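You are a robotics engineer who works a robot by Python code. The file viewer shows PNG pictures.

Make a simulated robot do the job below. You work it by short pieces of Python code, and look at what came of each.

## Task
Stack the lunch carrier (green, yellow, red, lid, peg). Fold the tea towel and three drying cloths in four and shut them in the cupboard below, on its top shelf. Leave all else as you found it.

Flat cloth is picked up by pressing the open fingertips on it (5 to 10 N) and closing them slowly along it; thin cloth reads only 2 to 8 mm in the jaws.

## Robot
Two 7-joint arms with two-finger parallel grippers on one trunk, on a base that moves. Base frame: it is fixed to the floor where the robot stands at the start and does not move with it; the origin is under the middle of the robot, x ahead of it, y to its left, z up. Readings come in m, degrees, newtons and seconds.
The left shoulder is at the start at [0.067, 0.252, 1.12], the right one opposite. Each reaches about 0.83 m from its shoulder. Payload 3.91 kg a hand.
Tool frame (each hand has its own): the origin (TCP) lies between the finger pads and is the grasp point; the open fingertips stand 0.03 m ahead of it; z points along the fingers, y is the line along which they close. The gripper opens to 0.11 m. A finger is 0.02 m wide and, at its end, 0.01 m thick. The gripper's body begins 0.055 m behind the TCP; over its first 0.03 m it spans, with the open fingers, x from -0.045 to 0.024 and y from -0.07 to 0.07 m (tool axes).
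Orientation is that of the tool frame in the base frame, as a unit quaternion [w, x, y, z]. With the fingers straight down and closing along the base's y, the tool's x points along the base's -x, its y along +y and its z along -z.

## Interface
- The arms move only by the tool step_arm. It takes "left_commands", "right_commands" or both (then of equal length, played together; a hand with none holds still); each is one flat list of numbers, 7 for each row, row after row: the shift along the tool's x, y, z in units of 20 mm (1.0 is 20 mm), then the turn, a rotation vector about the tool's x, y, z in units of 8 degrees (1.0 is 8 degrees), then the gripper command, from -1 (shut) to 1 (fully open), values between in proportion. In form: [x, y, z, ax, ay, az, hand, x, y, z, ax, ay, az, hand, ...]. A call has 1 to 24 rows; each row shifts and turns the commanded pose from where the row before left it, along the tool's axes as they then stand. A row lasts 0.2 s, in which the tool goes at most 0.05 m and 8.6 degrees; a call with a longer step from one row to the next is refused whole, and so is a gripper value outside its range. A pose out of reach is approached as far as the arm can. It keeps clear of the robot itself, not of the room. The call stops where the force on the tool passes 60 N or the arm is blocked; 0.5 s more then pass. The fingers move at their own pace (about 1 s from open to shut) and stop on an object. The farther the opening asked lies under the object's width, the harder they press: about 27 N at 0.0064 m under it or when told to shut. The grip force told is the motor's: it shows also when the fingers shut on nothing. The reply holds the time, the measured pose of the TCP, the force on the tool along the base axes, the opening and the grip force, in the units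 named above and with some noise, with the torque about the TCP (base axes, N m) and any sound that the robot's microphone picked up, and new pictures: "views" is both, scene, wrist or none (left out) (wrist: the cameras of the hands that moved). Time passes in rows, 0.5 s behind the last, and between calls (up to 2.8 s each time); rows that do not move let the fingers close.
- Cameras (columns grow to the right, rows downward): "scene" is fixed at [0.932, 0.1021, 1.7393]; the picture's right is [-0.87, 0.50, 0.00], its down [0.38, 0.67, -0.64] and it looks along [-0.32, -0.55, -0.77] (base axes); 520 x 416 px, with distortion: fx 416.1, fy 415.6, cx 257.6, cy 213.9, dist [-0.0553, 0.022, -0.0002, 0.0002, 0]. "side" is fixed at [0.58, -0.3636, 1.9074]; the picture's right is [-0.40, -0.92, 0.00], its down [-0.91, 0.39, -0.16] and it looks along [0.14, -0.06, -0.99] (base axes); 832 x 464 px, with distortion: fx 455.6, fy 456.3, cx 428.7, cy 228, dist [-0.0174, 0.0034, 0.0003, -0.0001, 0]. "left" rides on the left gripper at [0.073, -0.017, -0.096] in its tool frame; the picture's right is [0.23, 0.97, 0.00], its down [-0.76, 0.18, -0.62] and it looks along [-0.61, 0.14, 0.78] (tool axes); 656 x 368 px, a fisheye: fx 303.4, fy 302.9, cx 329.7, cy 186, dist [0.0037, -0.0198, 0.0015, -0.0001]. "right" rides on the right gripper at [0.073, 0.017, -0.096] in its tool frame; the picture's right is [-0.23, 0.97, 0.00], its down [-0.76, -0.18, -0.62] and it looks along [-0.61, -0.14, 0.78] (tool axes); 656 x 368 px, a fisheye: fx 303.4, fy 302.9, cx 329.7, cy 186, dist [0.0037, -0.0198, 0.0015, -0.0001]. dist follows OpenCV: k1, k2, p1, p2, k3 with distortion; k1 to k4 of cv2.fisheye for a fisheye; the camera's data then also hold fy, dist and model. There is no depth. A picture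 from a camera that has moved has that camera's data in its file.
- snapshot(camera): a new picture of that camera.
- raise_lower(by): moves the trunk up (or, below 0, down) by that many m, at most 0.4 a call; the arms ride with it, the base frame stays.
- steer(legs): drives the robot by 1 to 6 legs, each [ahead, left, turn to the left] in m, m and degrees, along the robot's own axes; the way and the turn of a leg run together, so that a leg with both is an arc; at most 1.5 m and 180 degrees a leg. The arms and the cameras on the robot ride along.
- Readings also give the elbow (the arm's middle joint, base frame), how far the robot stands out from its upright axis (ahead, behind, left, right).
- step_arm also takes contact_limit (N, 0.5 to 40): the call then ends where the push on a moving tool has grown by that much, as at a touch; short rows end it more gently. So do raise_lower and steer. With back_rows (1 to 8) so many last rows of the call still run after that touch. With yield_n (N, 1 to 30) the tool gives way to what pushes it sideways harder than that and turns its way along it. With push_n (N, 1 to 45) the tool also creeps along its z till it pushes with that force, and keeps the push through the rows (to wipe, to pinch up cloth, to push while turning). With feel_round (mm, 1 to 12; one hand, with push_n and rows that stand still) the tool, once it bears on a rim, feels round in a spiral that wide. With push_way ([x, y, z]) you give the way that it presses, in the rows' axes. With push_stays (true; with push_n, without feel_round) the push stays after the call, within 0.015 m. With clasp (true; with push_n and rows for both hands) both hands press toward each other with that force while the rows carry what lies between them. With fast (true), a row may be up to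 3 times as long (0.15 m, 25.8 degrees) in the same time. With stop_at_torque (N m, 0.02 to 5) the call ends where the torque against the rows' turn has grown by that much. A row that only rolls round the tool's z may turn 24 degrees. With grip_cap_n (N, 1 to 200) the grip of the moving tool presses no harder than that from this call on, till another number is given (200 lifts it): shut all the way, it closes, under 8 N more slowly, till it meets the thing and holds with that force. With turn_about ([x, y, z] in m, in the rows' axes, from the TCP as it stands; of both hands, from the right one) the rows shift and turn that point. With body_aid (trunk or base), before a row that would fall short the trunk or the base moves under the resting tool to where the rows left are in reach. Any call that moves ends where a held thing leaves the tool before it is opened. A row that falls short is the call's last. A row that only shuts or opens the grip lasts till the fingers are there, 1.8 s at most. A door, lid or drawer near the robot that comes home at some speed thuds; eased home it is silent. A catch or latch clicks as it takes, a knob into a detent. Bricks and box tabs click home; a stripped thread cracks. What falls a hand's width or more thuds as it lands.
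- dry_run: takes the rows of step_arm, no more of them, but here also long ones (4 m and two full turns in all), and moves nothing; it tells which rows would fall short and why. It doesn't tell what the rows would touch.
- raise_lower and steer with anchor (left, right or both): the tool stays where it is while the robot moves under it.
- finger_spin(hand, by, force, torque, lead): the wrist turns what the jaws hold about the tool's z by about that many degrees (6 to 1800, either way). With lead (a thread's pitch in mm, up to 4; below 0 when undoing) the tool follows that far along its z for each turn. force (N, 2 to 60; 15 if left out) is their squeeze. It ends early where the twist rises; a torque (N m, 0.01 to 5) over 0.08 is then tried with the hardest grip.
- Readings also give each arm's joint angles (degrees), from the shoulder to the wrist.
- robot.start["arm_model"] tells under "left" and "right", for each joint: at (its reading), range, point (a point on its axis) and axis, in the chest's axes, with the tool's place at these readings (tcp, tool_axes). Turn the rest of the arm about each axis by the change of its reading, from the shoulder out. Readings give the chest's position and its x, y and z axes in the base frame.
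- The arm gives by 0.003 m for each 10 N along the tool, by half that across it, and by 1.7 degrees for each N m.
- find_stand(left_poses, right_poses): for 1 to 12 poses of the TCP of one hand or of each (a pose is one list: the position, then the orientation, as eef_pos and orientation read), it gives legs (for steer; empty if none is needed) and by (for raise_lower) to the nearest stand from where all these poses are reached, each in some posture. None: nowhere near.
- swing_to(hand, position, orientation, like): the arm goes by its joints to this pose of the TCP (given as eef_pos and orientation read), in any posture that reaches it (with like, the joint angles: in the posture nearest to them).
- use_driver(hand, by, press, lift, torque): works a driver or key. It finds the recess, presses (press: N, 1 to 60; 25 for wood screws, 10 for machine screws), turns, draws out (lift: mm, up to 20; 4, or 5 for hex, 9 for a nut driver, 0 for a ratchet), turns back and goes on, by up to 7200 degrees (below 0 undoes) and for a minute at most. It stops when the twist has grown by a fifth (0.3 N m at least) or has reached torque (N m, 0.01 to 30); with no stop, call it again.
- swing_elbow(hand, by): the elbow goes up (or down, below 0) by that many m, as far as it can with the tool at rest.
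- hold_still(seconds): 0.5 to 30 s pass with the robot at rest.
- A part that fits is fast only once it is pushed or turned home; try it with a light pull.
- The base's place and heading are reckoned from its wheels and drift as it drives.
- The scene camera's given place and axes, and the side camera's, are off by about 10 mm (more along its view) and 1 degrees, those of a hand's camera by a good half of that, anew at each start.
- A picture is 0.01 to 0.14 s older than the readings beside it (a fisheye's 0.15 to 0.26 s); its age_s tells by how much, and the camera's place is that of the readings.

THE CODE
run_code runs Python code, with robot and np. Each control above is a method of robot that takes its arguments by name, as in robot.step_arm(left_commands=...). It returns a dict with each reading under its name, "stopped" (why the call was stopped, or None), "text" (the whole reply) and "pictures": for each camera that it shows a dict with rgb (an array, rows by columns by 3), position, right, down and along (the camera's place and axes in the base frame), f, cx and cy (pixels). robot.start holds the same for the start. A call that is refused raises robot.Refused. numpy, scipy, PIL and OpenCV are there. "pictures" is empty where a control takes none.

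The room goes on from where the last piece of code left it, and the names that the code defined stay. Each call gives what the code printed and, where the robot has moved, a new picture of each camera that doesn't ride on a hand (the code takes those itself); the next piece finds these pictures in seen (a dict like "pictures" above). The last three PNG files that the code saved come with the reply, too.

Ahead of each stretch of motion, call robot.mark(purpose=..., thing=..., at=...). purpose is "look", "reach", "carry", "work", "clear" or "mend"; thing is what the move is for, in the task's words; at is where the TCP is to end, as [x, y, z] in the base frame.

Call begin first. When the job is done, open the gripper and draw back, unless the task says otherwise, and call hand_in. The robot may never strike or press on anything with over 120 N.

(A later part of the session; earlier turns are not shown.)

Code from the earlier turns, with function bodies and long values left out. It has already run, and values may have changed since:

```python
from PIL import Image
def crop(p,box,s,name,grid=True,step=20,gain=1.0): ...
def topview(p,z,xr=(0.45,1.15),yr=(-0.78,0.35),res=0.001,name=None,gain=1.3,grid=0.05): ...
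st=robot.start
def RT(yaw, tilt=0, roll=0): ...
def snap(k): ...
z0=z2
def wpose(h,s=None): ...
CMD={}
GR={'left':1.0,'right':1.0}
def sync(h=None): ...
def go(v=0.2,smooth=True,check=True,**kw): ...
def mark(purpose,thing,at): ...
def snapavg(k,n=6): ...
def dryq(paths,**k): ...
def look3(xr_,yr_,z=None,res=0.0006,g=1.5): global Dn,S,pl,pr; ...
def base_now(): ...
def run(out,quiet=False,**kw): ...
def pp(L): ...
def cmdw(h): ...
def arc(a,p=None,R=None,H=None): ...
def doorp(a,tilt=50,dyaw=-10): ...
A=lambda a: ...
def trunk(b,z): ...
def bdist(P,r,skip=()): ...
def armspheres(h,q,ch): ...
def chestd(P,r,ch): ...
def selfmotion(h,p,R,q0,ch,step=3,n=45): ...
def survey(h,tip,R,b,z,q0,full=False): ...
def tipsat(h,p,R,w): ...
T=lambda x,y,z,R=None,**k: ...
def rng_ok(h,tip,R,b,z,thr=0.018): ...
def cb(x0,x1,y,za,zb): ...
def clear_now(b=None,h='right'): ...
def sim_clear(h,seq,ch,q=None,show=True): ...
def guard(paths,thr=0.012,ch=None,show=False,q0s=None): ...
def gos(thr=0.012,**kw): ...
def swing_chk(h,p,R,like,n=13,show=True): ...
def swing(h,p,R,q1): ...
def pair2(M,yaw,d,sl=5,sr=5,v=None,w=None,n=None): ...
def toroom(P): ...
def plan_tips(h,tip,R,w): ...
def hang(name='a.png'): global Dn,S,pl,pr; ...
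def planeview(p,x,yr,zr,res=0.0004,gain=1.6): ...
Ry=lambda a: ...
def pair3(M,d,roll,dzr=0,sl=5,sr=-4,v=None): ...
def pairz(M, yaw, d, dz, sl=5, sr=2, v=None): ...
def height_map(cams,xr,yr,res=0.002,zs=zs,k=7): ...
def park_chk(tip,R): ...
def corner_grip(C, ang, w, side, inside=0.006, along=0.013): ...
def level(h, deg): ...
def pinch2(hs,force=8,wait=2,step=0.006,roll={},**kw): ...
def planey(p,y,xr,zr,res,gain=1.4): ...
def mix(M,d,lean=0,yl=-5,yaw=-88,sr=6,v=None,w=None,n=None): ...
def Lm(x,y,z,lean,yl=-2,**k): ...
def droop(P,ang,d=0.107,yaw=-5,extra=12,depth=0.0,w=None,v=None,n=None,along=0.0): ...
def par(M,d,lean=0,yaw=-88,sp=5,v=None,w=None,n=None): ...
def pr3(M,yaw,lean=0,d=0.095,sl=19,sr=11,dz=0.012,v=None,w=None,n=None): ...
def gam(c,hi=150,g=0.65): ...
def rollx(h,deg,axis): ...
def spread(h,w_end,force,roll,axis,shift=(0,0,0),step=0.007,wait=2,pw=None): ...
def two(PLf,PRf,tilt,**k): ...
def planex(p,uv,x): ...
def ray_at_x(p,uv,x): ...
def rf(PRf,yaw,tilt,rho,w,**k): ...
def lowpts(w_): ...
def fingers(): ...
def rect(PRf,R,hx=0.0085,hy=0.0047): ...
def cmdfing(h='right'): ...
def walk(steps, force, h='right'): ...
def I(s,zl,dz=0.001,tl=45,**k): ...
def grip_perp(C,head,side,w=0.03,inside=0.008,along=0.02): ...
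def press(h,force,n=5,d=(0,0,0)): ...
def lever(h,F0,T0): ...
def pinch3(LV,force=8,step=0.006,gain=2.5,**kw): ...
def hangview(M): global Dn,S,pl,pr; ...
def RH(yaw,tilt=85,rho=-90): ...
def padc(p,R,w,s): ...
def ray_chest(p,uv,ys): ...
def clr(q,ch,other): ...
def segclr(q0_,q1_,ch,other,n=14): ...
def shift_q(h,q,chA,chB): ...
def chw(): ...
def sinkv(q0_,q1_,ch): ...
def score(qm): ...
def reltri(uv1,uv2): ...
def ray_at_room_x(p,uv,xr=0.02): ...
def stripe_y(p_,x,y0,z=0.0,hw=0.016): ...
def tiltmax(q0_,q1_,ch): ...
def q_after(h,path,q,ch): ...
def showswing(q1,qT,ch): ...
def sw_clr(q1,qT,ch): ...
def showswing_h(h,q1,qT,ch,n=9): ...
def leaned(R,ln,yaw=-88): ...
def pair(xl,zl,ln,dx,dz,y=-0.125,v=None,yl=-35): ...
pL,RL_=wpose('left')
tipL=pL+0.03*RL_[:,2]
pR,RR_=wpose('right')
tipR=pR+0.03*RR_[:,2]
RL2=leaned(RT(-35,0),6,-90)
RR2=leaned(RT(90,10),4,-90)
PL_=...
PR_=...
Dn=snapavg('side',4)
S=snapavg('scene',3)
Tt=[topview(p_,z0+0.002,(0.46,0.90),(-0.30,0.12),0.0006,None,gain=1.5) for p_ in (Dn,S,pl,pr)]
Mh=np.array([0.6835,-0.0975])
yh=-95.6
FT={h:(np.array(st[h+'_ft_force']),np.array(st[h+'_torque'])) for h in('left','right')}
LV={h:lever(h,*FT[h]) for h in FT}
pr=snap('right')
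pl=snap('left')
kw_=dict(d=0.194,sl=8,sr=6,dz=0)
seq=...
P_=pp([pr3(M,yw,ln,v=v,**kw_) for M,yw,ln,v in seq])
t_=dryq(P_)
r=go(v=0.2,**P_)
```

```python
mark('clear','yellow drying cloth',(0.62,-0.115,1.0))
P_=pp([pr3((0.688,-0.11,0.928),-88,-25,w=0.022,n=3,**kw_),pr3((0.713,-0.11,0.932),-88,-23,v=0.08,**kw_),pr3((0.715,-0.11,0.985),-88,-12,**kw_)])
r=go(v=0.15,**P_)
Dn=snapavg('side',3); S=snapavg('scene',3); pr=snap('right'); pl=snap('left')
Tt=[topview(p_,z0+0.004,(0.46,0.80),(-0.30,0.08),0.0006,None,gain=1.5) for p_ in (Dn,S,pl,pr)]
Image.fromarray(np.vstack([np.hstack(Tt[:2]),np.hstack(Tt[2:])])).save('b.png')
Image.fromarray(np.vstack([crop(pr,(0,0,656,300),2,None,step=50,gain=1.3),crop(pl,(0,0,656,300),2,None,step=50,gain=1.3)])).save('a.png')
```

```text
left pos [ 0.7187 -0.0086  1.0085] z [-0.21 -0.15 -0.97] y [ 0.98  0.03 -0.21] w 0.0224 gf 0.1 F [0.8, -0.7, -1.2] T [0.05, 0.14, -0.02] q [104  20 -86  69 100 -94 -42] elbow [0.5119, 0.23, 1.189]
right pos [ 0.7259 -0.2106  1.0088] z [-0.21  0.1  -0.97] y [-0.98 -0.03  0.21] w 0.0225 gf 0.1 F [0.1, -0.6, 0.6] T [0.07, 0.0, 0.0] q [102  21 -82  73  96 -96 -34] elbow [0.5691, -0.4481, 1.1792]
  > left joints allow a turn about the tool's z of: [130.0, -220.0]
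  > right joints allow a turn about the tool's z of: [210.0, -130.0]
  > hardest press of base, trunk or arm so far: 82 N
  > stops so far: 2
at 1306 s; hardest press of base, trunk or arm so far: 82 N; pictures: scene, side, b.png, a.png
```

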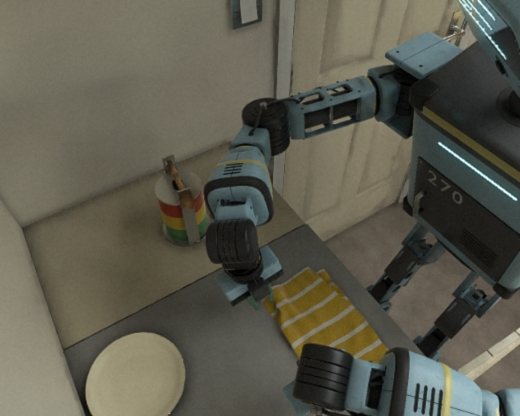

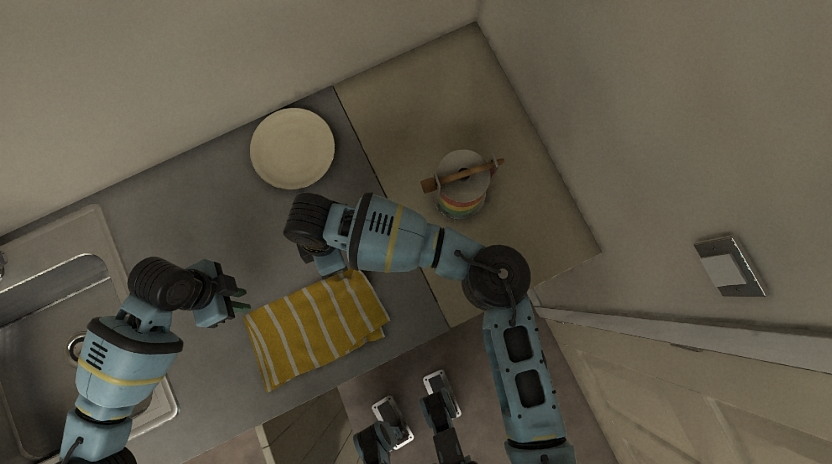

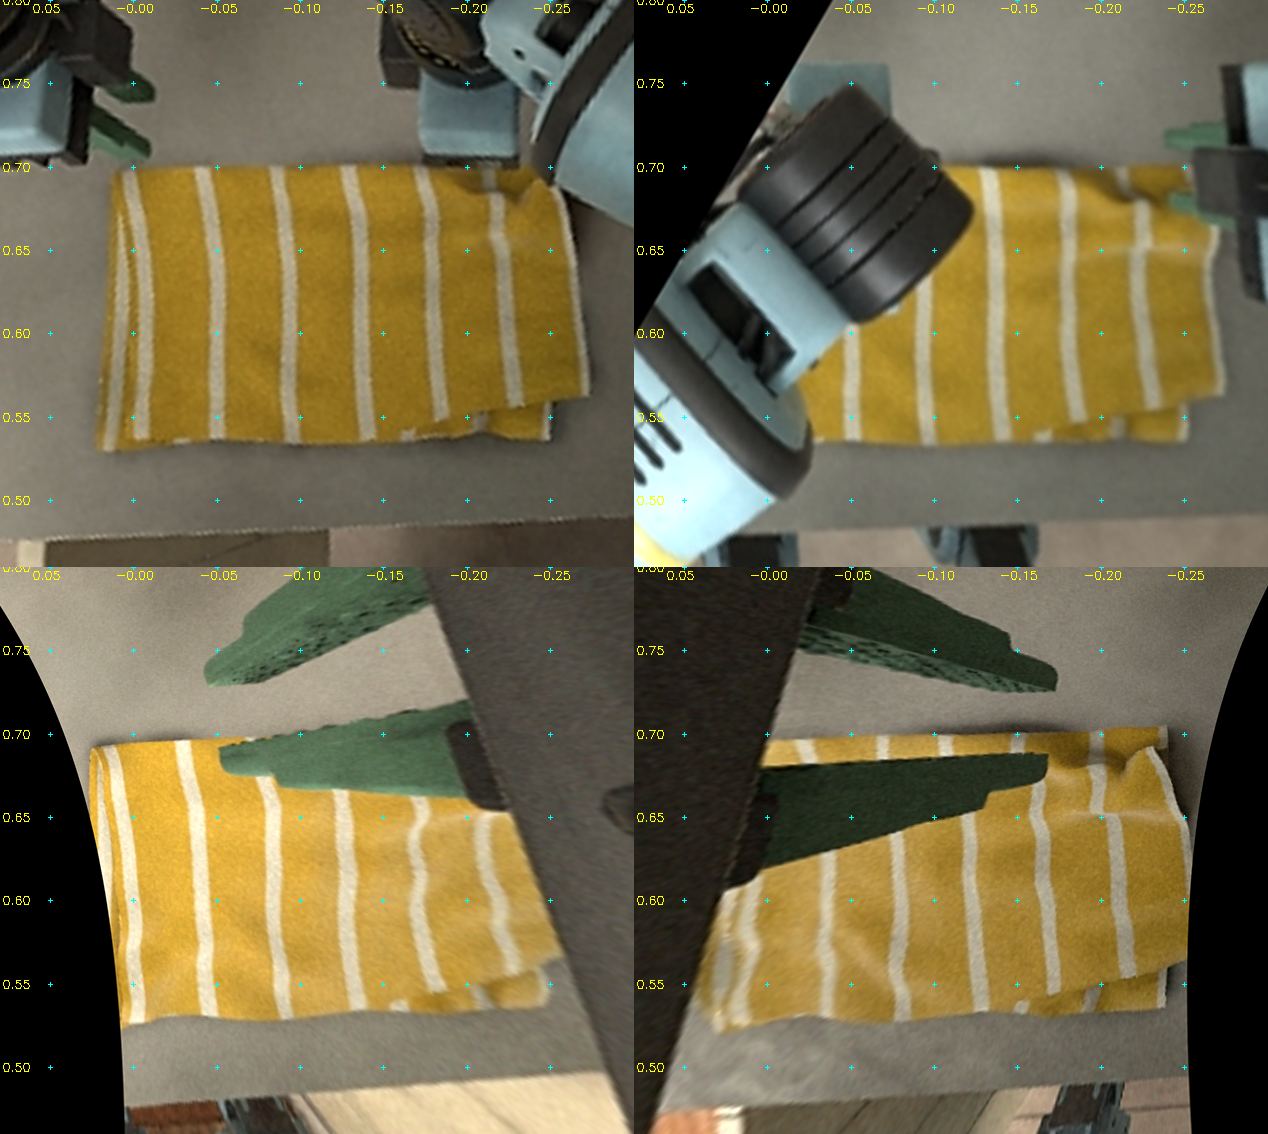

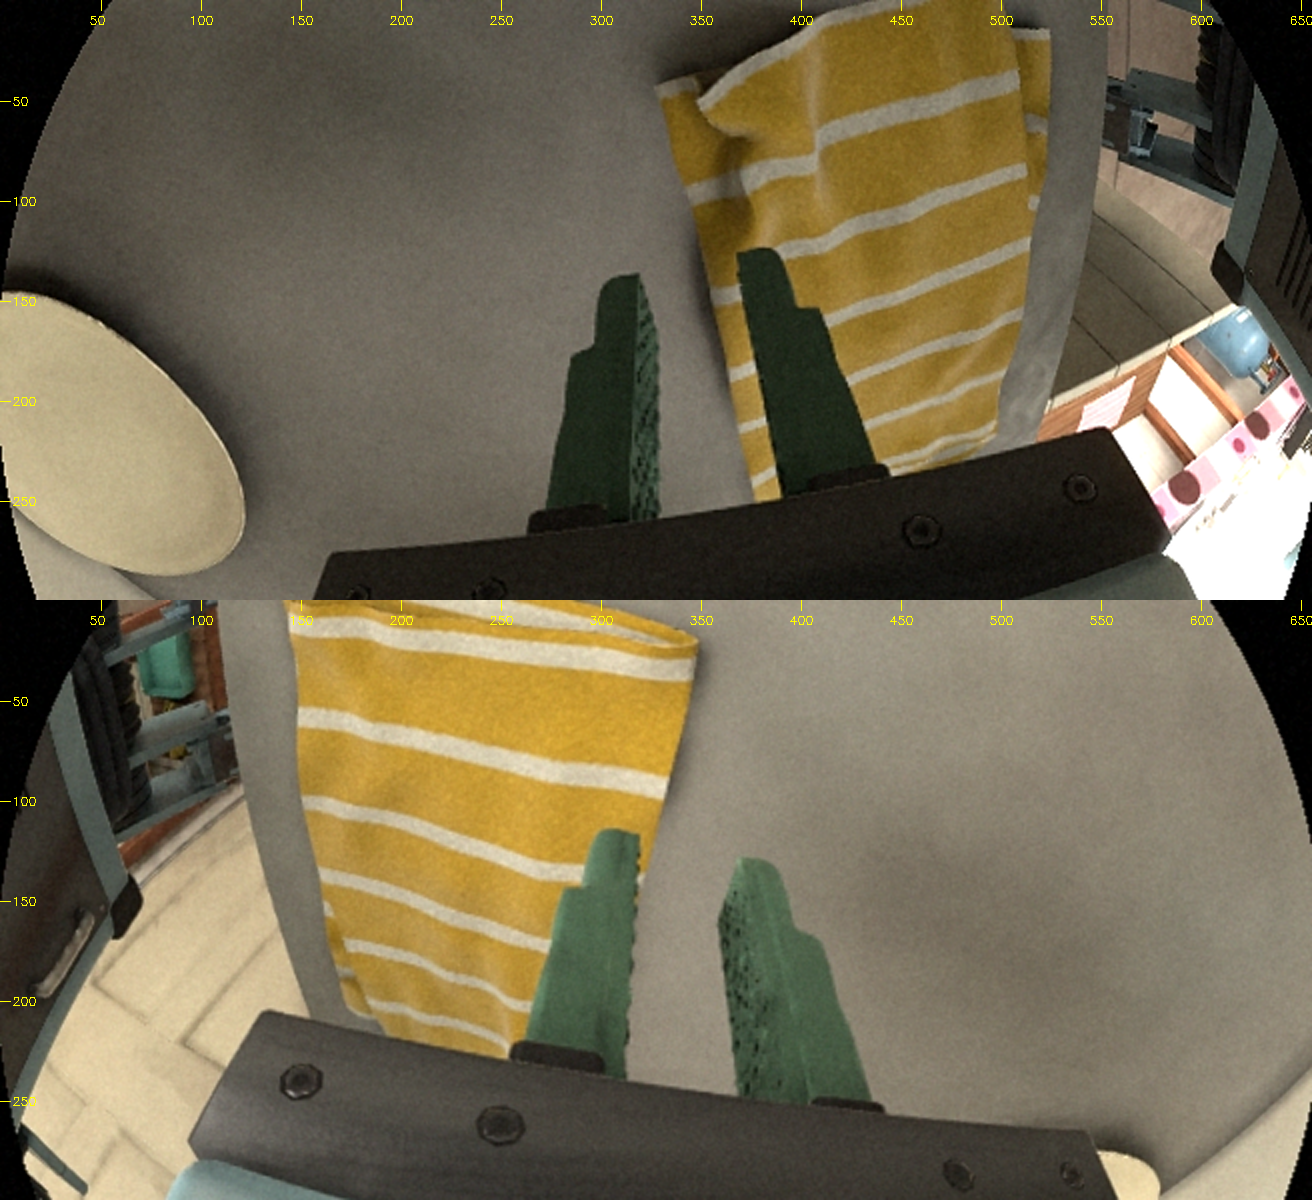

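```python
look3((0.46,0.80),(-0.33,0.10),res=0.0006)
for h in('left','right'):
    p,R=wpose(h); print(h,(p+0.03*R[:,2]).round(4),R.round(2),st[h+'_gripper_width'],np.round(st[h+'_joint angles']))
print(base_now())
```

```text
left [ 0.7125 -0.0129  0.9795] [[-0.06  0.98 -0.21]
 [ 0.99  0.03 -0.15]
 [-0.13 -0.21 -0.97]] 0.0224 [104.  20. -86.  69. 100. -94. -42.]
right [ 0.7196 -0.2077  0.9796] [[ 0.01 -0.98 -0.21]
 [-0.99 -0.03  0.1 ]
 [-0.1   0.21 -0.97]] 0.0225 [102.  21. -82.  73.  96. -96. -34.]
[ 0.1836 -0.1576  4.5303]
at 1306 s; hardest press of base, trunk or arm so far: 82 N; pictures: a.png, b.png
```

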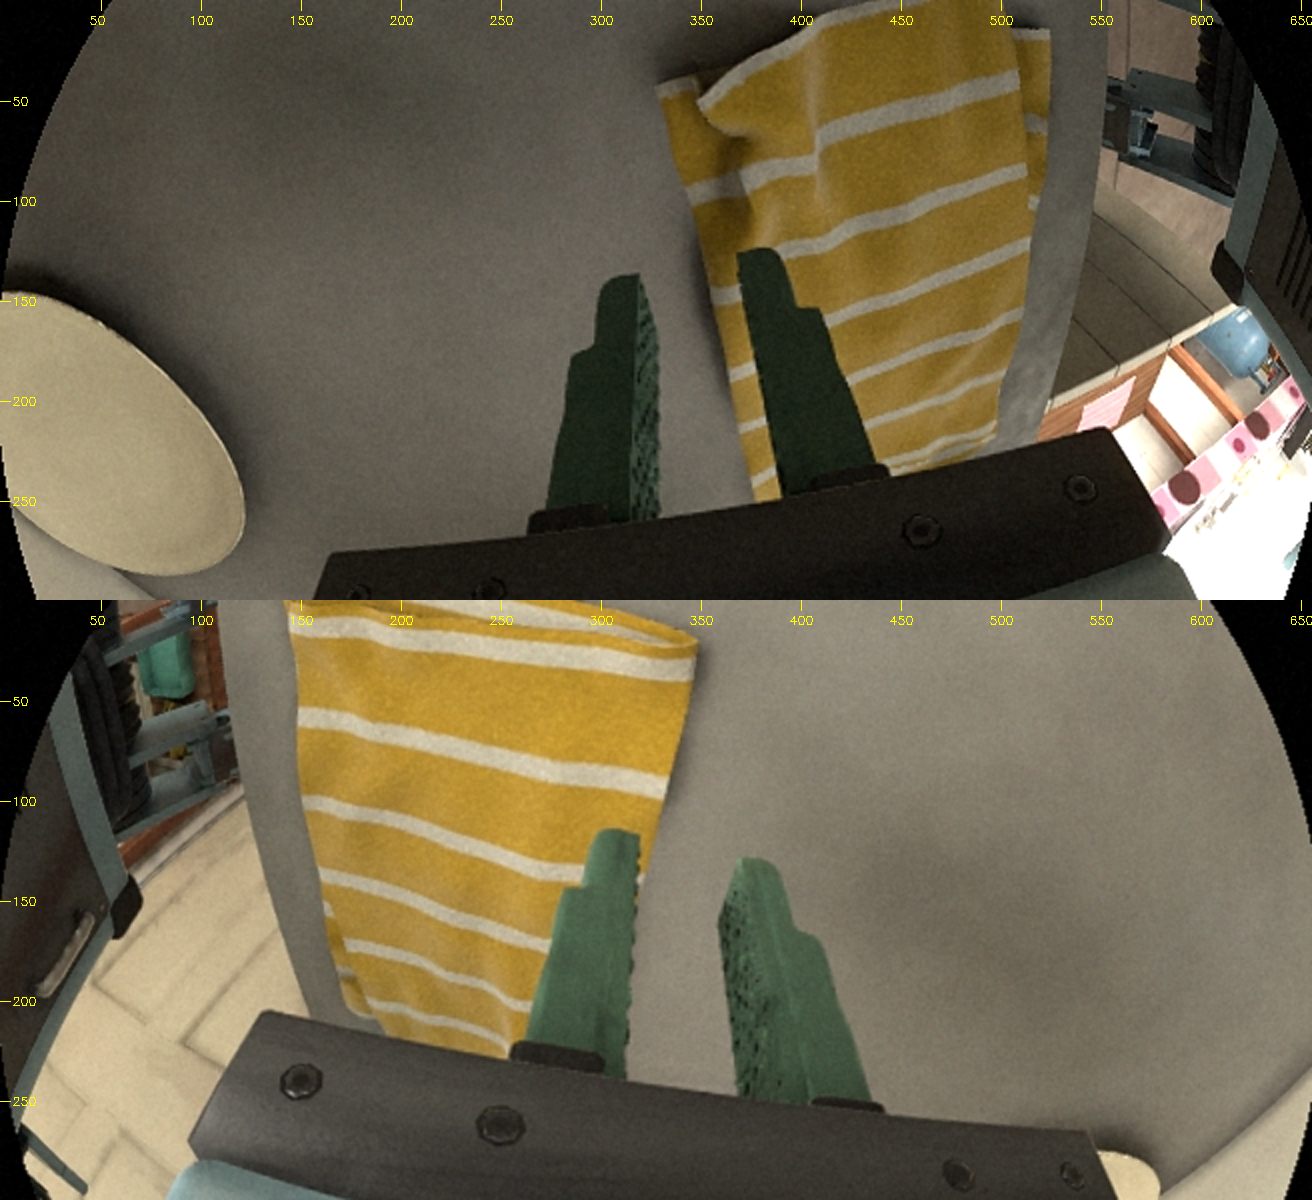

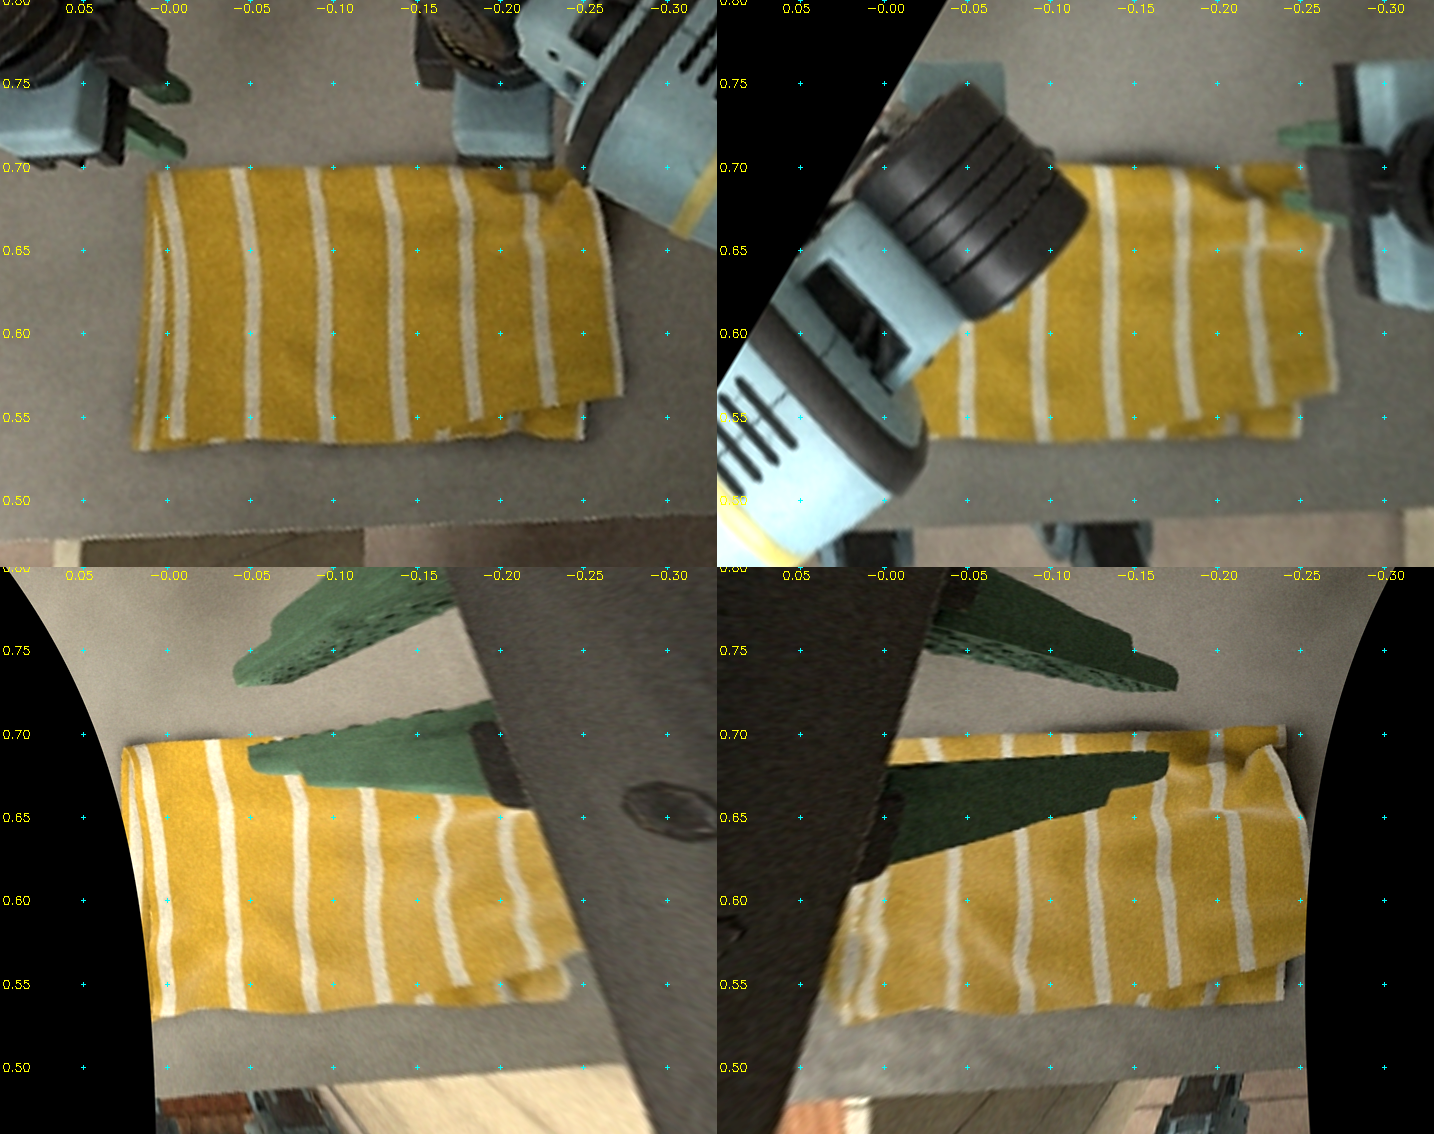

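```python
import linecache
ks=[k for k in linecache.cache if k.startswith('code')]
src={k:''.join(linecache.cache[k][2]) for k in ks}
for i in list(range(392,418)):
    k='code%d'%i
    if 'gos(' in src[k] or 'go(' in src[k] or 'drive(' in src[k] or 'run(' in src[k] or 'raise_lower' in src[k]:
        print('-----',k); print(src[k][:1900])
```

```text
----- code393
RF=RH(20,88); RLs=RT(-65,28)
mark('reach','yellow drying cloth',tcp((0.478,-0.115,0.925),RF))
r=drive(bS)
assert 'leant' not in r['text'] and not r['stopped']
Rr0=wpose('right')[1]; Rl0=wpose('left')[1]
Rmid=Rot.from_matrix([Rr0,RF]).mean().as_matrix(); RLm=Rot.from_matrix([Rl0,RLs]).mean().as_matrix()
PR=[T(0.455,-0.15,0.975,Rmid,w=0.036),T(0.458,-0.122,0.927,RF,w=0.042)]
PL=[T(0.535,-0.075,0.975,RLm),T(0.578,-0.112,0.945,RLs,w=0.03)]
print(guard({'right':PR,'left':PL},None,show=True))
print(dryq({'right':PR,'left':PL}))
for w_ in PR: print(lowpts(w_))
----- code394
pr0=snap('right'); pl0=snap('left')
r=gos(right=PR,left=PL,v=0.18)
pr=snap('right'); pl=snap('left')
Image.fromarray(np.vstack([crop(pr,(0,0,656,368),2,None,step=50,gain=1.3),crop(pl,(0,0,656,300),2,None,step=50,gain=1.2)])).save('a.png')
----- code396
mark('reach','yellow drying cloth',tcp((0.479,-0.106,0.928),RF))
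r=gos(right=[T(0.479,-0.106,0.928,RF,w=0.042)],left=[T(0.580,-0.112,0.924,RLs)],v=0.08)
mark('work','yellow drying cloth',tcp((0.552,-0.112,0.917),RLs))
F0=np.array(st['left_ft_force']); T0=np.array(st['left_torque'])
p,R=CMD['left']; g=GR['left']
L=[(p,R,g)]*5+[(p+np.array([-0.028*k/5,0,0]),R,g) for k in range(1,6)]
r=run({'left':L},push_n=3,push_way=list(map(float,R.T@[0,0,-1.])),push_stays=True)
lever('left',F0,T0)
pr=snap('right'); pl=snap('left')
Image.fromarray(np.vstack([crop(pr,(200,0,520,240),4,None,step=50,gain=1.4),crop(pl,(0,0,640,300),2,None,step=50,gain=1.2)])).save('a.png')
----- code397
sync('left')
mark('work','yellow drying cloth',tcp((0.517,-0.112,0.917),RLs))
p,R=CMD['left']; g=GR['left']
L=[(p,R,g)]+[(p+np.array([-0.034*k/6,0,0]),R,g) for k in range(1,7)]
r=run({'left':L},push_n=3,push_way=list(map(float,R.T@[0,0,-1.])),push_stays=True)
pr=snap('right'); pl=snap('left')
Image.fromarray(np.vstack([crop(pr,(200,0,520,270),4,None,step=50,gain=1.4),crop(pl,(0,0,640,300),2,None,step=50,gain=1.2)])).save('a.png')
----- code398
mark('reach','yellow drying cloth',tcp((0.479,-0.106,0.9125),RF))
p,R=CMD['right']; g0=GR['right']; w0=0.042
L=[(p,R,g0)]
for k in range(1,6):
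    w=w0*(1-k/5); L.append((p+np.array([0,0,-0.0155*max(0,k-0.5)/4.5]),R,gw(w) if k<5 else -1.0))
L+= [L[-1]]*1
r=run({'right':L})
pr=snap('right'); pl=snap('left')
Image.fromarray(np.vstack([crop(pr,(200,0,520,270),4,None,step=50,gain=1.4),crop(pl,(0,0,640,300),2,None,step=50,gain=1.2)])).save('a.png')
sync('left')
PLk=[T(0.512,-0.095,0.98,RLs),T(0.47,0.02,1.11,RT(-70,28)),T(0.417,0.142,1.17,RT(-73,28))]
for tl in (60,68):
    RC=RH(20,tl)
    PRk=[T(0.472,-0.106,0.925,RF),T(0.43,-0.11,0.985,RH(20,75)),T(0.385,-0.11,0.975,RC)]
    guard({'left':PLk,'right':PRk},None,show=True); print(dryq({'left':PLk,'right':PRk}))
    q1,ep,er,_=ik('right',tcp((0.385,-0.11,0.975),RC),RC,np.array(st['right_joint angles']),chest_of(st),w0=0.0)
    guard({'right':[T(0.38,-0.10,0.90,RC),T(0.39,-0.09,0.84,RC)]},None,show=True,q0s={'right':q1})
    q1,ep,er,_=ik('right',tcp((0.39,-0.09,0.84),RC),RC,q1,chest_of(st),w0=0.0)
    chL=trunk(base_now(),zL)
    q2,ep,er,_=ik('right',tcp((0.39,-0.09,0.673),RC),RC,q1,chL,w0=0.0)
    print('low'); guard({'right':[T(0.55,-0.04,0.68,RC),T(0.70,-0.022,0.68,RC),T(0.66,-0.022,0.60,RC),T(0.595,-0.022,0.538,RH(20,72))]},None,ch=chL,show=True,q0s={'right':q2})
----- code400
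RC=RH(19,75)
mark('carry','yellow drying cloth',tcp((0.405,-0.095,0.845),RC))
PLk=[T(0.512,-0.097,0.965,RLs,n=2),T(0.485,-0.03,1.07,RT(-68,28)),T(0.445,0.07,1.14,RT(-71,28)),T(0.417,0.142,1.17,RT(-73,28))]
PRk=[T(0.479,-0.106,0.914,RF),T(0.445,-0.108,0.965,RH(20,80),v=0.12),T(0.395,-0.108,0.95,RC,v=0.10),T(0.405,-0.095,0.845,RC,v=0.15)]
print(dryq({'left':PLk,'right':PRk}))
r=gos(left=PLk,right=PRk,v=0.2)
pr=snap('right'); S=snap('scene'); Dn=snap('side')
crop(pr,(0,0,656,368),2,'a.png',step=50,gain=1.5)
u=proj(S,np.array([[0.42,-0.1,0.80]]))[0].astype(int); x0=min(u[0]-70,380); y0=min(u[1]-70,276)
u2=proj(Dn,np.array([[0.42,-0.1,0.80]]))[0].astype(int); x2=u2[0]-70; y2=min(u2[1]-70,324)
Image.fromarray(np.hstack([crop(S,(x0,y0,x0+140,y0+140),5,None,gain=1.8),crop(Dn,(x2,y2,x2+140,y2+140),5,None,gain=1.8)])).save('b.png')
----- code401
dz=float(zL-chest_of(st)[0][2])
pL,RLc=wpose('left'); qL,ep,er,_=ik('left',pL+[0,0,dz],RLc,np.array(st['left_joint angles']),chL,w0=0.0)
P_,r_=armspheres('left',qL,chL); d_=bdist(P_,r_); print(qL.round(),P_[4].round(3),d_)
assert d_[0]>0.015
mark('carry','yellow drying cloth',wpose('right')[0]+[0,0,dz])
r=robot.raise_lower(by=dz); upd(r,False); sync(); brief(r,['left','right']); print(r['stopped'],chest_of(st)[0])
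pr=snap('right'); crop(pr,(0,0,656,368),2,'a.png',step=50,gain=1.5)
----- code404
mark('carry','yellow drying cloth',PI[-1]['p'])
r=gos(right=PI,v=0.15)
pr=snap('right'); crop(pr,(0,0,656,368),2,'a.png',step=50,gain=1.5)
overlay(pr,(220,0,520,260),4,[[(0.562,y,0.523) for y in np.linspace(-0.15,0.066,12)],[(x,0.066,0.523) for x in np.linspace(0.56,0.9,12)]],'b.png',gain=1.6)
----- code406
prA=pr
PJ=[T(0.603,-0.02,0.542,RC)]
mark('carry','yellow drying cloth',PJ[-1]['p'])
r=gos(right=PJ,v=0.05)
pr=snap('right')
overlay(pr,(220,0,520,260),4,[[(0.562,y,0.523) for y in np.linspace(-0.15,0.066,12)],[(x,0.066,0.523) for x in np.linspace(0.56,0.9,12)]],'b.png',gain=1.6)
----- code407
PO=[T(0.603,-0.02,0.548,RC,w=0.017,n=3),T(0.545,-0.038,0.546,RC,v=0.07)]
RV=RT(10,48)
Rm=Rot.from_matrix([RC,RV]).mean().as_matrix()
PO2=[T(0.50,-0.085,0.59,Rm),T(0.49,-0.14,0.635,RV)]
print(guard({'right':PO+PO2},None,show=True)); print(dryq({'right':PO+PO2}))
mark('clear','yellow drying cloth',PO2[-1]['p'])
r=gos(right=PO+PO2,v=0.15)
pr=snapavg('right',4); Image.fromarray(gam(crop(pr,(0,0,656,300),2,None,step=50),hi=200,g=0.75)).save('a.png')
topview(pr,0.53,(0.52,0.95),(-0.36,0.09),0.0005,'b.png',gain=1.5);
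----- code411
PV=[T(0.36,-0.17,0.48,RT(15,-3))]
mark('mend','yellow drying cloth (fallen on the floor)',PV[0]['p'])
r=gos(right=PV,v=0.2)
pr=snapavg('right',5); D1=snapavg('side',4)
Image.fromarray(gam(crop(pr,(0,0,656,300),2,None,step=50),hi=200,g=0.75)).save('a.png')
Image.fromarray(np.hstack([topview(pr,0.005,(0.25,0.68),(-0.25,0.12),0.0005,None,gain=1.5),topview(D1,0.005,(0.25,0.68),(-0.25,0.12),0.0005,None,gain=2)])).save('b.png')
at 1306 s; hardest press of base, trunk or arm so far: 82 N; pictures: none, as the robot has not moved
```

```python
K2_=dict(d=0.088,sl=20,sr=11,dz=0.002)
Q4=[pr3((0.665,-0.112,0.988),-48,0,d=0.17,sl=14,sr=8,dz=0,w=0.05),pr3((0.620,-0.116,0.945),0,0,w=0.066,**K2_)]
print(dryq(pp(Q4))); print(guard(pp(Q4),0.02,ch=chw(),show=True))
mark('reach','yellow drying cloth',(0.62,-0.116,0.945))
r=go(v=0.18,**pp(Q4)); assert not r['stopped']
look3((0.48,0.76),(-0.31,0.09),z=0.912,res=0.0007)
```

```text
every row is in reach
   left 0 [ 0.603 -0.043  1.017] min 0.136 counter13 [106  34 -89 117  81 -78  31] elbow [0.48 0.28 1.2 ] err 0.000
   left 1 [ 0.566 -0.116  0.972] min 0.105 counter14 [ 98  17 -92 120  60 -94  98] elbow [0.52 0.19 1.15] err 0.000
   right 0 [ 0.725 -0.178  1.018] min 0.073 carrier4 [103  19 -82  77  91 -92 -69] elbow [ 0.57 -0.46  1.18] err 0.000
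   right 1 [ 0.67  -0.116  0.975] min 0.069 carrier4 [ 100    9  -85   75   91  -95 -109] elbow [ 0.58 -0.4   1.16] err 0.000
(np.float64(0.06857920358223074), 'right1carrier4')
left pos [ 0.5663 -0.1153  0.9675] z [ 0.34 -0.   -0.94] y [0. 1. 0.] w 0.0662 gf 0.1 F [0.6, -0.1, 0.7] T [0.0, 0.12, 0.02] q [ 99  17 -93 120  60 -92  98] elbow [0.514, 0.212, 1.1521]
right pos [ 0.6705 -0.1167  0.9698] z [-0.19 -0.   -0.98] y [-0. -1.  0.] w 0.0665 gf 0.0 F [0.4, -0.6, 0.6] T [0.09, 0.05, 0.01] q [ 100    8  -86   74   92  -94 -109] elbow [0.573, -0.3759, 1.1631]
  > left joints allow a turn about the tool's z of: [290.0, -90.0]
  > right joints allow a turn about the tool's z of: [280.0, -60.0]
  > hardest press of base, trunk or arm so far: 82 N
  > stops so far: 2
at 1310 s; hardest press of base, trunk or arm so far: 82 N; pictures: scene, side, a.png, b.png
```

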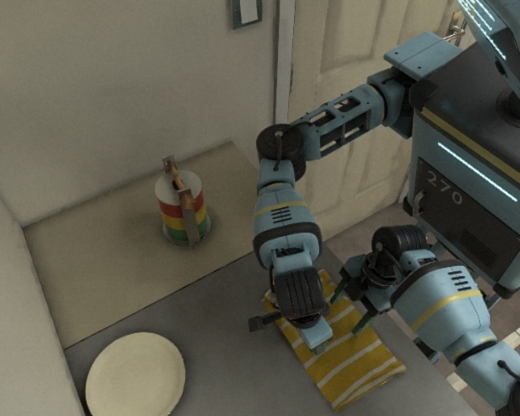

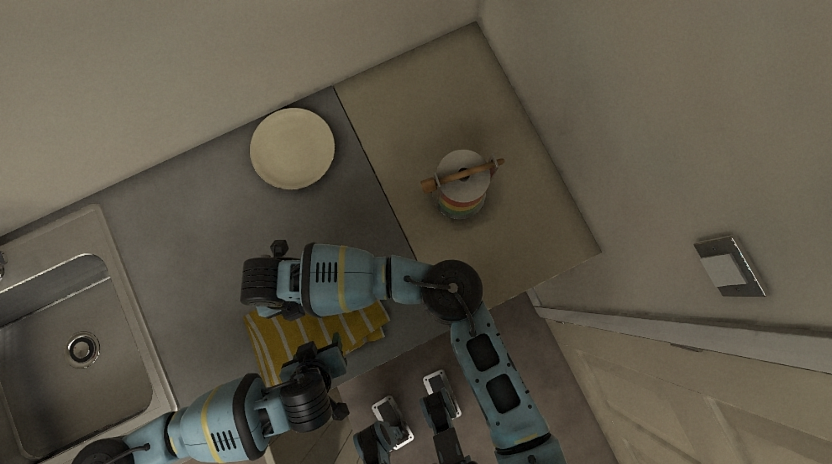

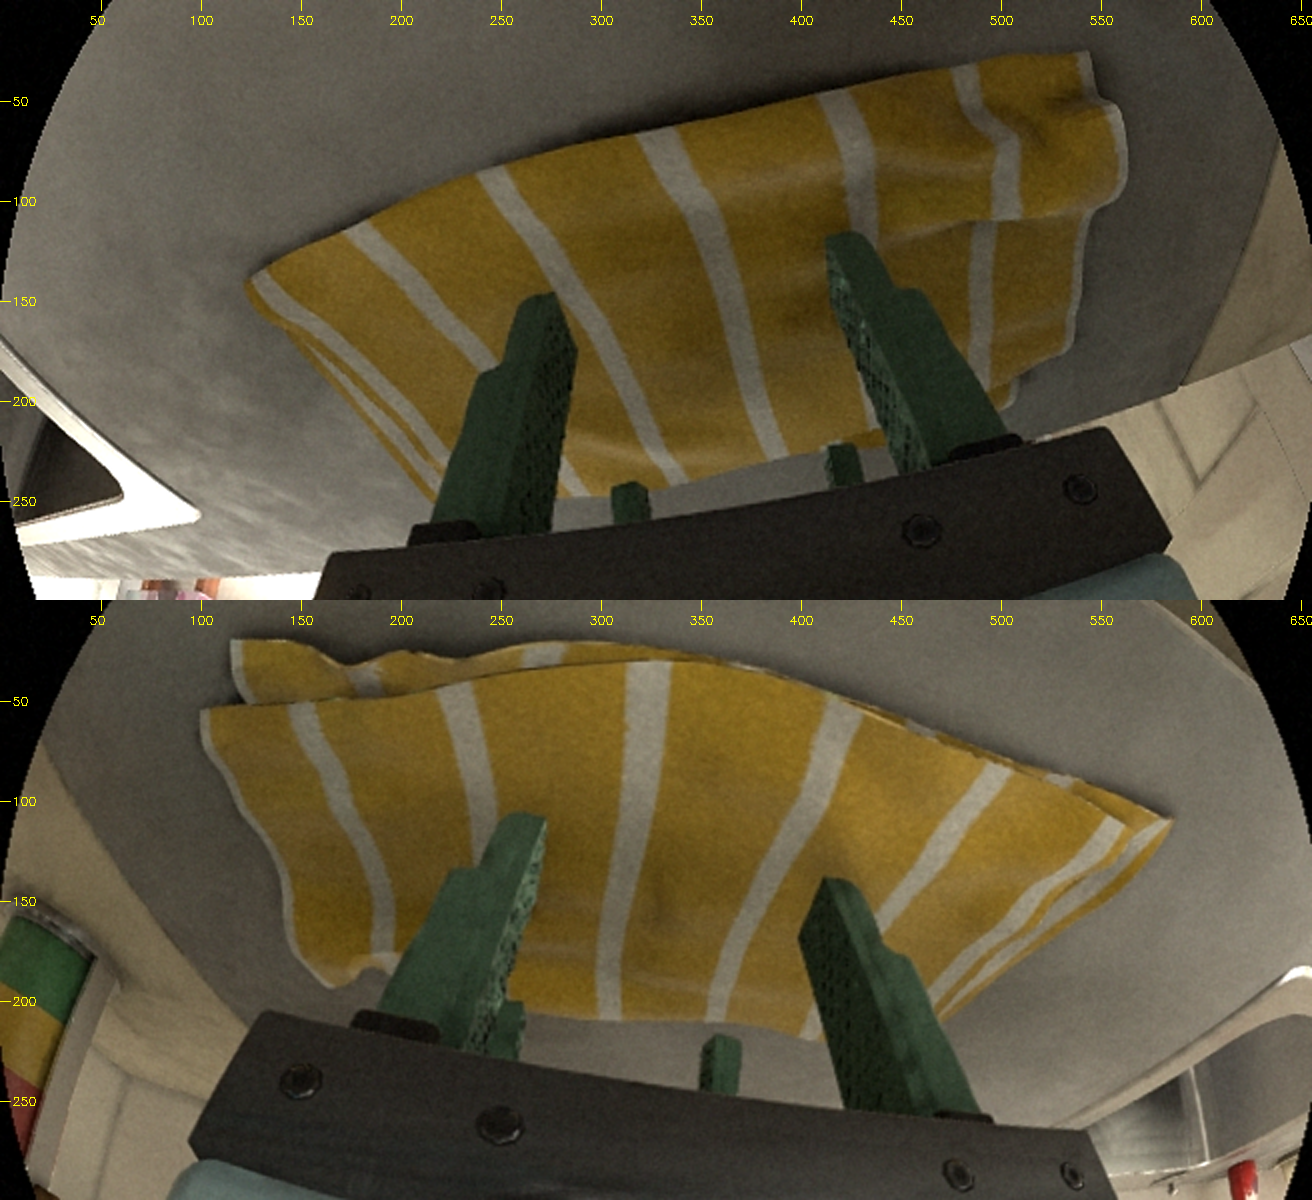

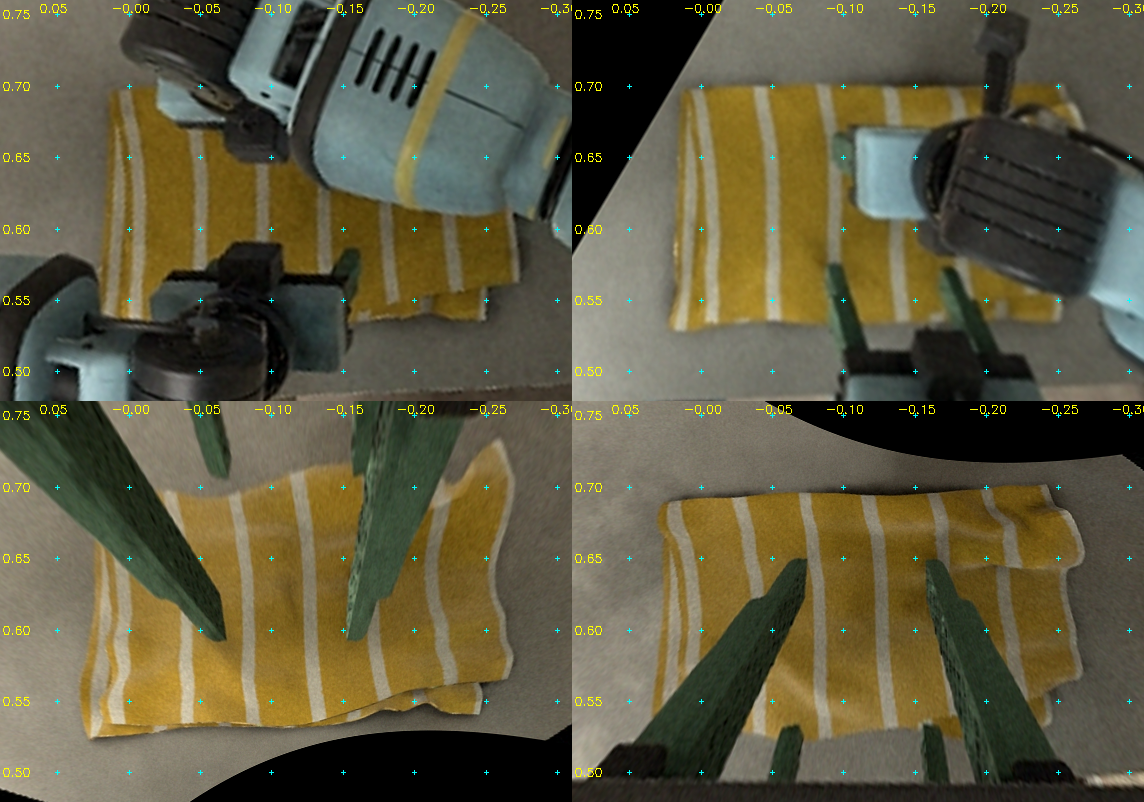

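```python
RL2=RT(1,20); RR2=RT(181,11)
mark('reach','yellow drying cloth',(0.62,-0.115,0.942))
r=gos(left=[T(0.574,-0.116,0.9185,RL2,w=0.066)],right=[T(0.665,-0.113,0.9215,RR2,w=0.066)],v=0.07)
FT={h:(np.array(st[h+'_ft_force']),np.array(st[h+'_torque'])) for h in('left','right')}
r=run({h:[(*CMD[h],GR[h])]*7 for h in('left','right')},push_n=8)
LV={h:lever(h,*FT[h]) for h in FT}
r=pinch3(LV,9,step=0.0066)
pa=snap('left'); pb=snap('right'); sync()
mark('work','yellow drying cloth',(0.62,-0.115,0.97))
pl_,Rl_=wpose('left'); tl_=pl_+0.03*Rl_[:,2]; pr_,Rr_=wpose('right'); tr_=pr_+0.03*Rr_[:,2]; print(tl_,tr_)
r=gos(left=[T(*(tl_+[0,0,0.002]),RL2,n=2),T(*(tl_+[0,0,0.035]),RL2)],right=[T(*(tr_+[0,0,0.002]),RR2,n=2),T(*(tr_+[0,0,0.035]),RR2)],v=0.05)
pr=snap('right'); pl=snap('left')
Image.fromarray(np.vstack([crop(p_,(60,0,640,240),2.2,None,step=50,gain=1.3) for p_ in (pl,pr)])).save('a.png')
```

```text
clearance 0.077 right0carrier4
left pos [ 0.5642 -0.1156  0.9433] z [ 0.34  0.   -0.94] y [-0.01  1.   -0.  ] w 0.0662 gf 0.0 F [1.8, -0.3, 3.1] T [-0.03, 0.12, 0.05] q [ 97  16 -96 119  57 -91 100] elbow [0.512, 0.2102, 1.14]
right pos [ 0.6717 -0.1146  0.9459] z [-0.19 -0.   -0.98] y [ 0.01 -1.    0.  ] w 0.0665 gf 0.0 F [0.4, -0.9, 0.8] T [0.11, 0.05, 0.0] q [  98    8  -87   72   90  -92 -111] elbow [0.5708, -0.371, 1.149]
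  > left joints allow a turn about the tool's z of: [290.0, -90.0]
  > right joints allow a turn about the tool's z of: [280.0, -60.0]
  > hardest press of base, trunk or arm so far: 82 N
  > stops so far: 2
left pos [ 0.5642 -0.1158  0.9431] z [ 0.34  0.   -0.94] y [-0.02  1.   -0.  ] w 0.0661 gf 0.0 F [1.6, 1.8, 8.6] T [-0.06, 0.13, 0.03] q [ 97  16 -96 119  56 -91 100] elbow [0.512, 0.2102, 1.14]
right pos [ 0.6714 -0.1138  0.9451] z [-0.19 -0.   -0.98] y [ 0.01 -1.    0.  ] w 0.0664 gf 0.1 F [0.3, -2.0, 7.8] T [0.1, 0.01, 0.0] q [  98    8  -87   72   90  -92 -111] elbow [0.571, -0.3701, 1.1491]
  > left_mean force: [1.58, 1.44, 8.24]
  > right_mean force: [0.49, -1.75, 6.61]
  > left joints allow a turn about the tool's z of: [290.0, -90.0]
  > right joints allow a turn about the tool's z of: [280.0, -60.0]
  > hardest press of base, trunk or arm so far: 82 N
  > stops so far: 2
left dF [-0.2  2.1  5.5] dT [-0.03  0.01 -0.02] lever along +y -0.0177 of 0.0381 tip z 0.9149
right dF [-0.1 -1.1  7. ] dT [-0.01 -0.04  0.  ] lever along +y -0.0037 of 0.0382 tip z 0.9157
left pos [ 0.5644 -0.1159  0.943 ] z [ 0.34  0.   -0.94] y [-0.02  1.   -0.  ] w 0.0029 gf 27.3 F [0.2, 1.8, 9.6] T [0.04, 0.15, 0.02] q [ 97  16 -96 119  56 -91 100] elbow [0.512, 0.21, 1.1379]
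right pos [ 0.6702 -0.1125  0.9449] z [-0.19  0.   -0.98] y [ 0.02 -1.   -0.  ] w 0.006 gf 3.7 F [-0.4, 0.1, 8.0] T [0.12, 0.01, 0.0] q [  98    8  -87   73   90  -92 -111] elbow [0.571, -0.371, 1.147]
  > left_mean force: [0.49, 1.45, 9.43]
  > right_mean force: [-0.05, -0.16, 9.11]
  > left joints allow a turn about the tool's z of: [290.0, -100.0]
  > right joints allow a turn about the tool's z of: [280.0, -60.0]
  > hardest press of base, trunk or arm so far: 82 N
  > stops so far: 2
[ 0.5746 -0.1159  0.9148] [ 0.6646 -0.1124  0.9154]
clearance 0.076 left0counter13
left pos [ 0.565  -0.1148  0.9737] z [ 0.34  0.   -0.94] y [-0.02  1.   -0.  ] w 0.0029 gf 26.9 F [1.5, -0.3, 0.6] T [0.01, 0.16, 0.04] q [ 99  17 -92 120  60 -94  99] elbow [0.515, 0.2111, 1.1532]
right pos [ 0.671  -0.1142  0.9752] z [-0.2  -0.01 -0.98] y [ 0.02 -1.    0.01] w 0.0031 gf 26.9 F [0.0, -0.6, 0.6] T [0.06, 0.05, 0.0] q [ 100    8  -85   73   92  -96 -110] elbow [0.5729, -0.3701, 1.1611]
  > left joints allow a turn about the tool's z of: [290.0, -90.0]
  > right joints allow a turn about the tool's z of: [280.0, -60.0]
  > hardest press of base, trunk or arm so far: 82 N
  > stops so far: 2
at 1324 s; hardest press of base, trunk or arm so far: 82 N; pictures: scene, side, a.png
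```

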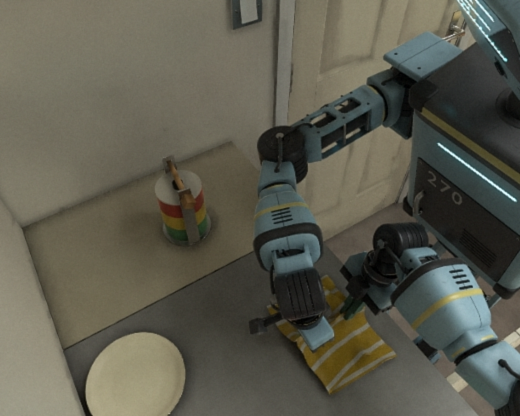

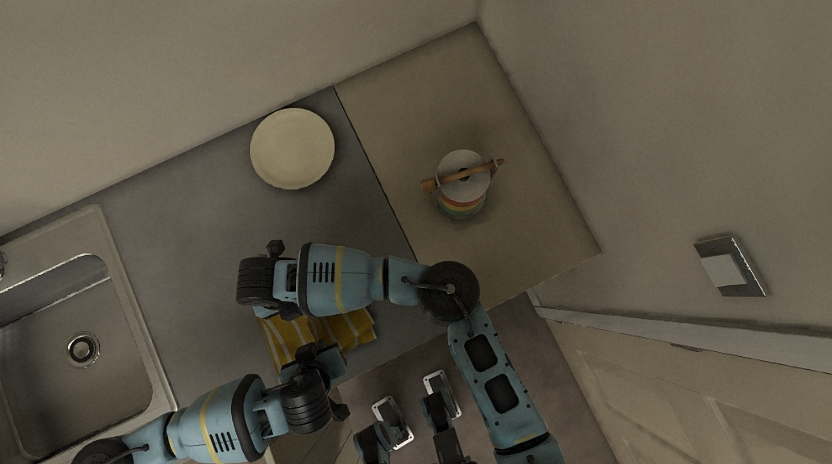

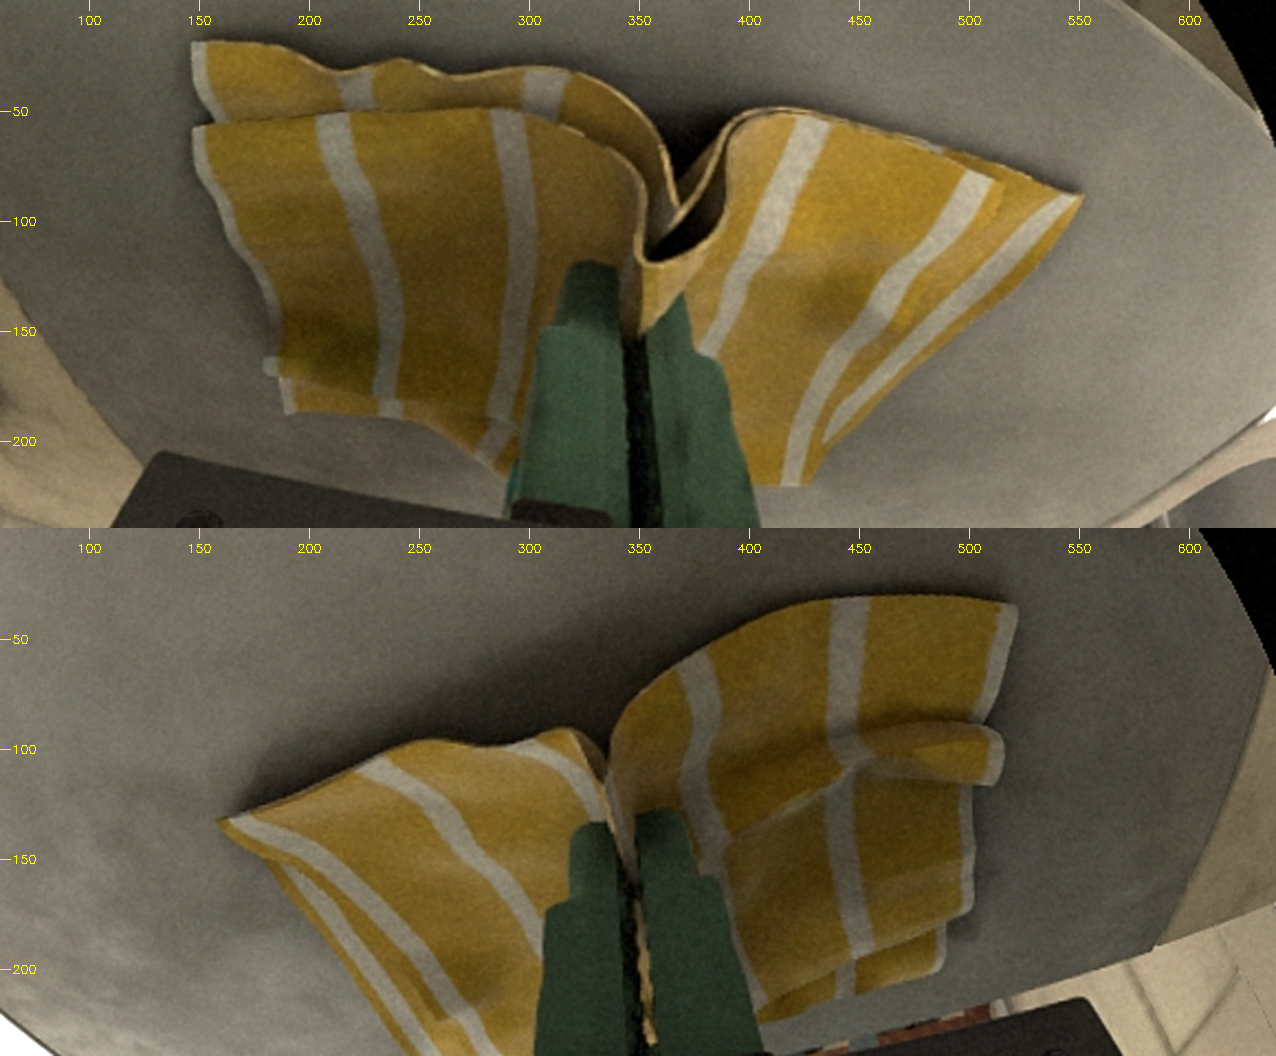

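```python
K=dict(d=0.088,sl=20,sr=11,dz=0.002)
P1=[pr3((0.620,-0.114,1.06),1,0,v=0.1,**K),pr3((0.55,-0.117,1.085),-45,-6,**K),pr3((0.447,-0.12,1.075),-88,-17,**K)]
P2=[pr3((0.444,-0.12,0.99),-88,-21,**K),pr3((0.50,-0.12,0.955),-88,-27,v=0.09,**K),pr3((0.545,-0.12,0.937),-88,-30,v=0.08,**K),pr3((0.60,-0.12,0.928),-88,-30,v=0.06,**K)]
print(dryq(pp(P1+P2))); print(guard(pp(P1+P2),0.03,ch=chw()))
mark('work','yellow drying cloth',(0.615,-0.12,0.953))
r=go(**pp(P1),v=0.14); assert not r['stopped']
hangview((0.45,-0.12,1.0))
```

```text
every row is in reach
(np.float64(0.053613531176675035), 'left6counter13')
left pos [ 0.4539 -0.0645  1.0966] z [-0.27 -0.36 -0.9 ] y [ 0.95  0.03 -0.3 ] w 0.0029 gf 26.6 F [1.2, -2.5, -1.0] T [-0.06, 0.16, 0.0] q [ 96  35 -66 131 109 -88   7] elbow [0.4659, 0.3102, 1.1601]
right pos [ 0.4586 -0.1694  1.101 ] z [-0.3   0.18 -0.94] y [-0.95 -0.03  0.3 ] w 0.0031 gf 27.4 F [0.6, 1.8, 0.8] T [0.06, 0.04, 0.04] q [115  28 -82 126 116 -81  13] elbow [0.5581, -0.4869, 1.2482]
  > left joints allow a turn about the tool's z of: [180.0, -210.0]
  > right joints allow a turn about the tool's z of: [200.0, -190.0]
  > hardest press of base, trunk or arm so far: 82 N
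  > stops so far: 2
at 1329 s; hardest press of base, trunk or arm so far: 82 N; pictures: scene, side, a.png, b.png
```

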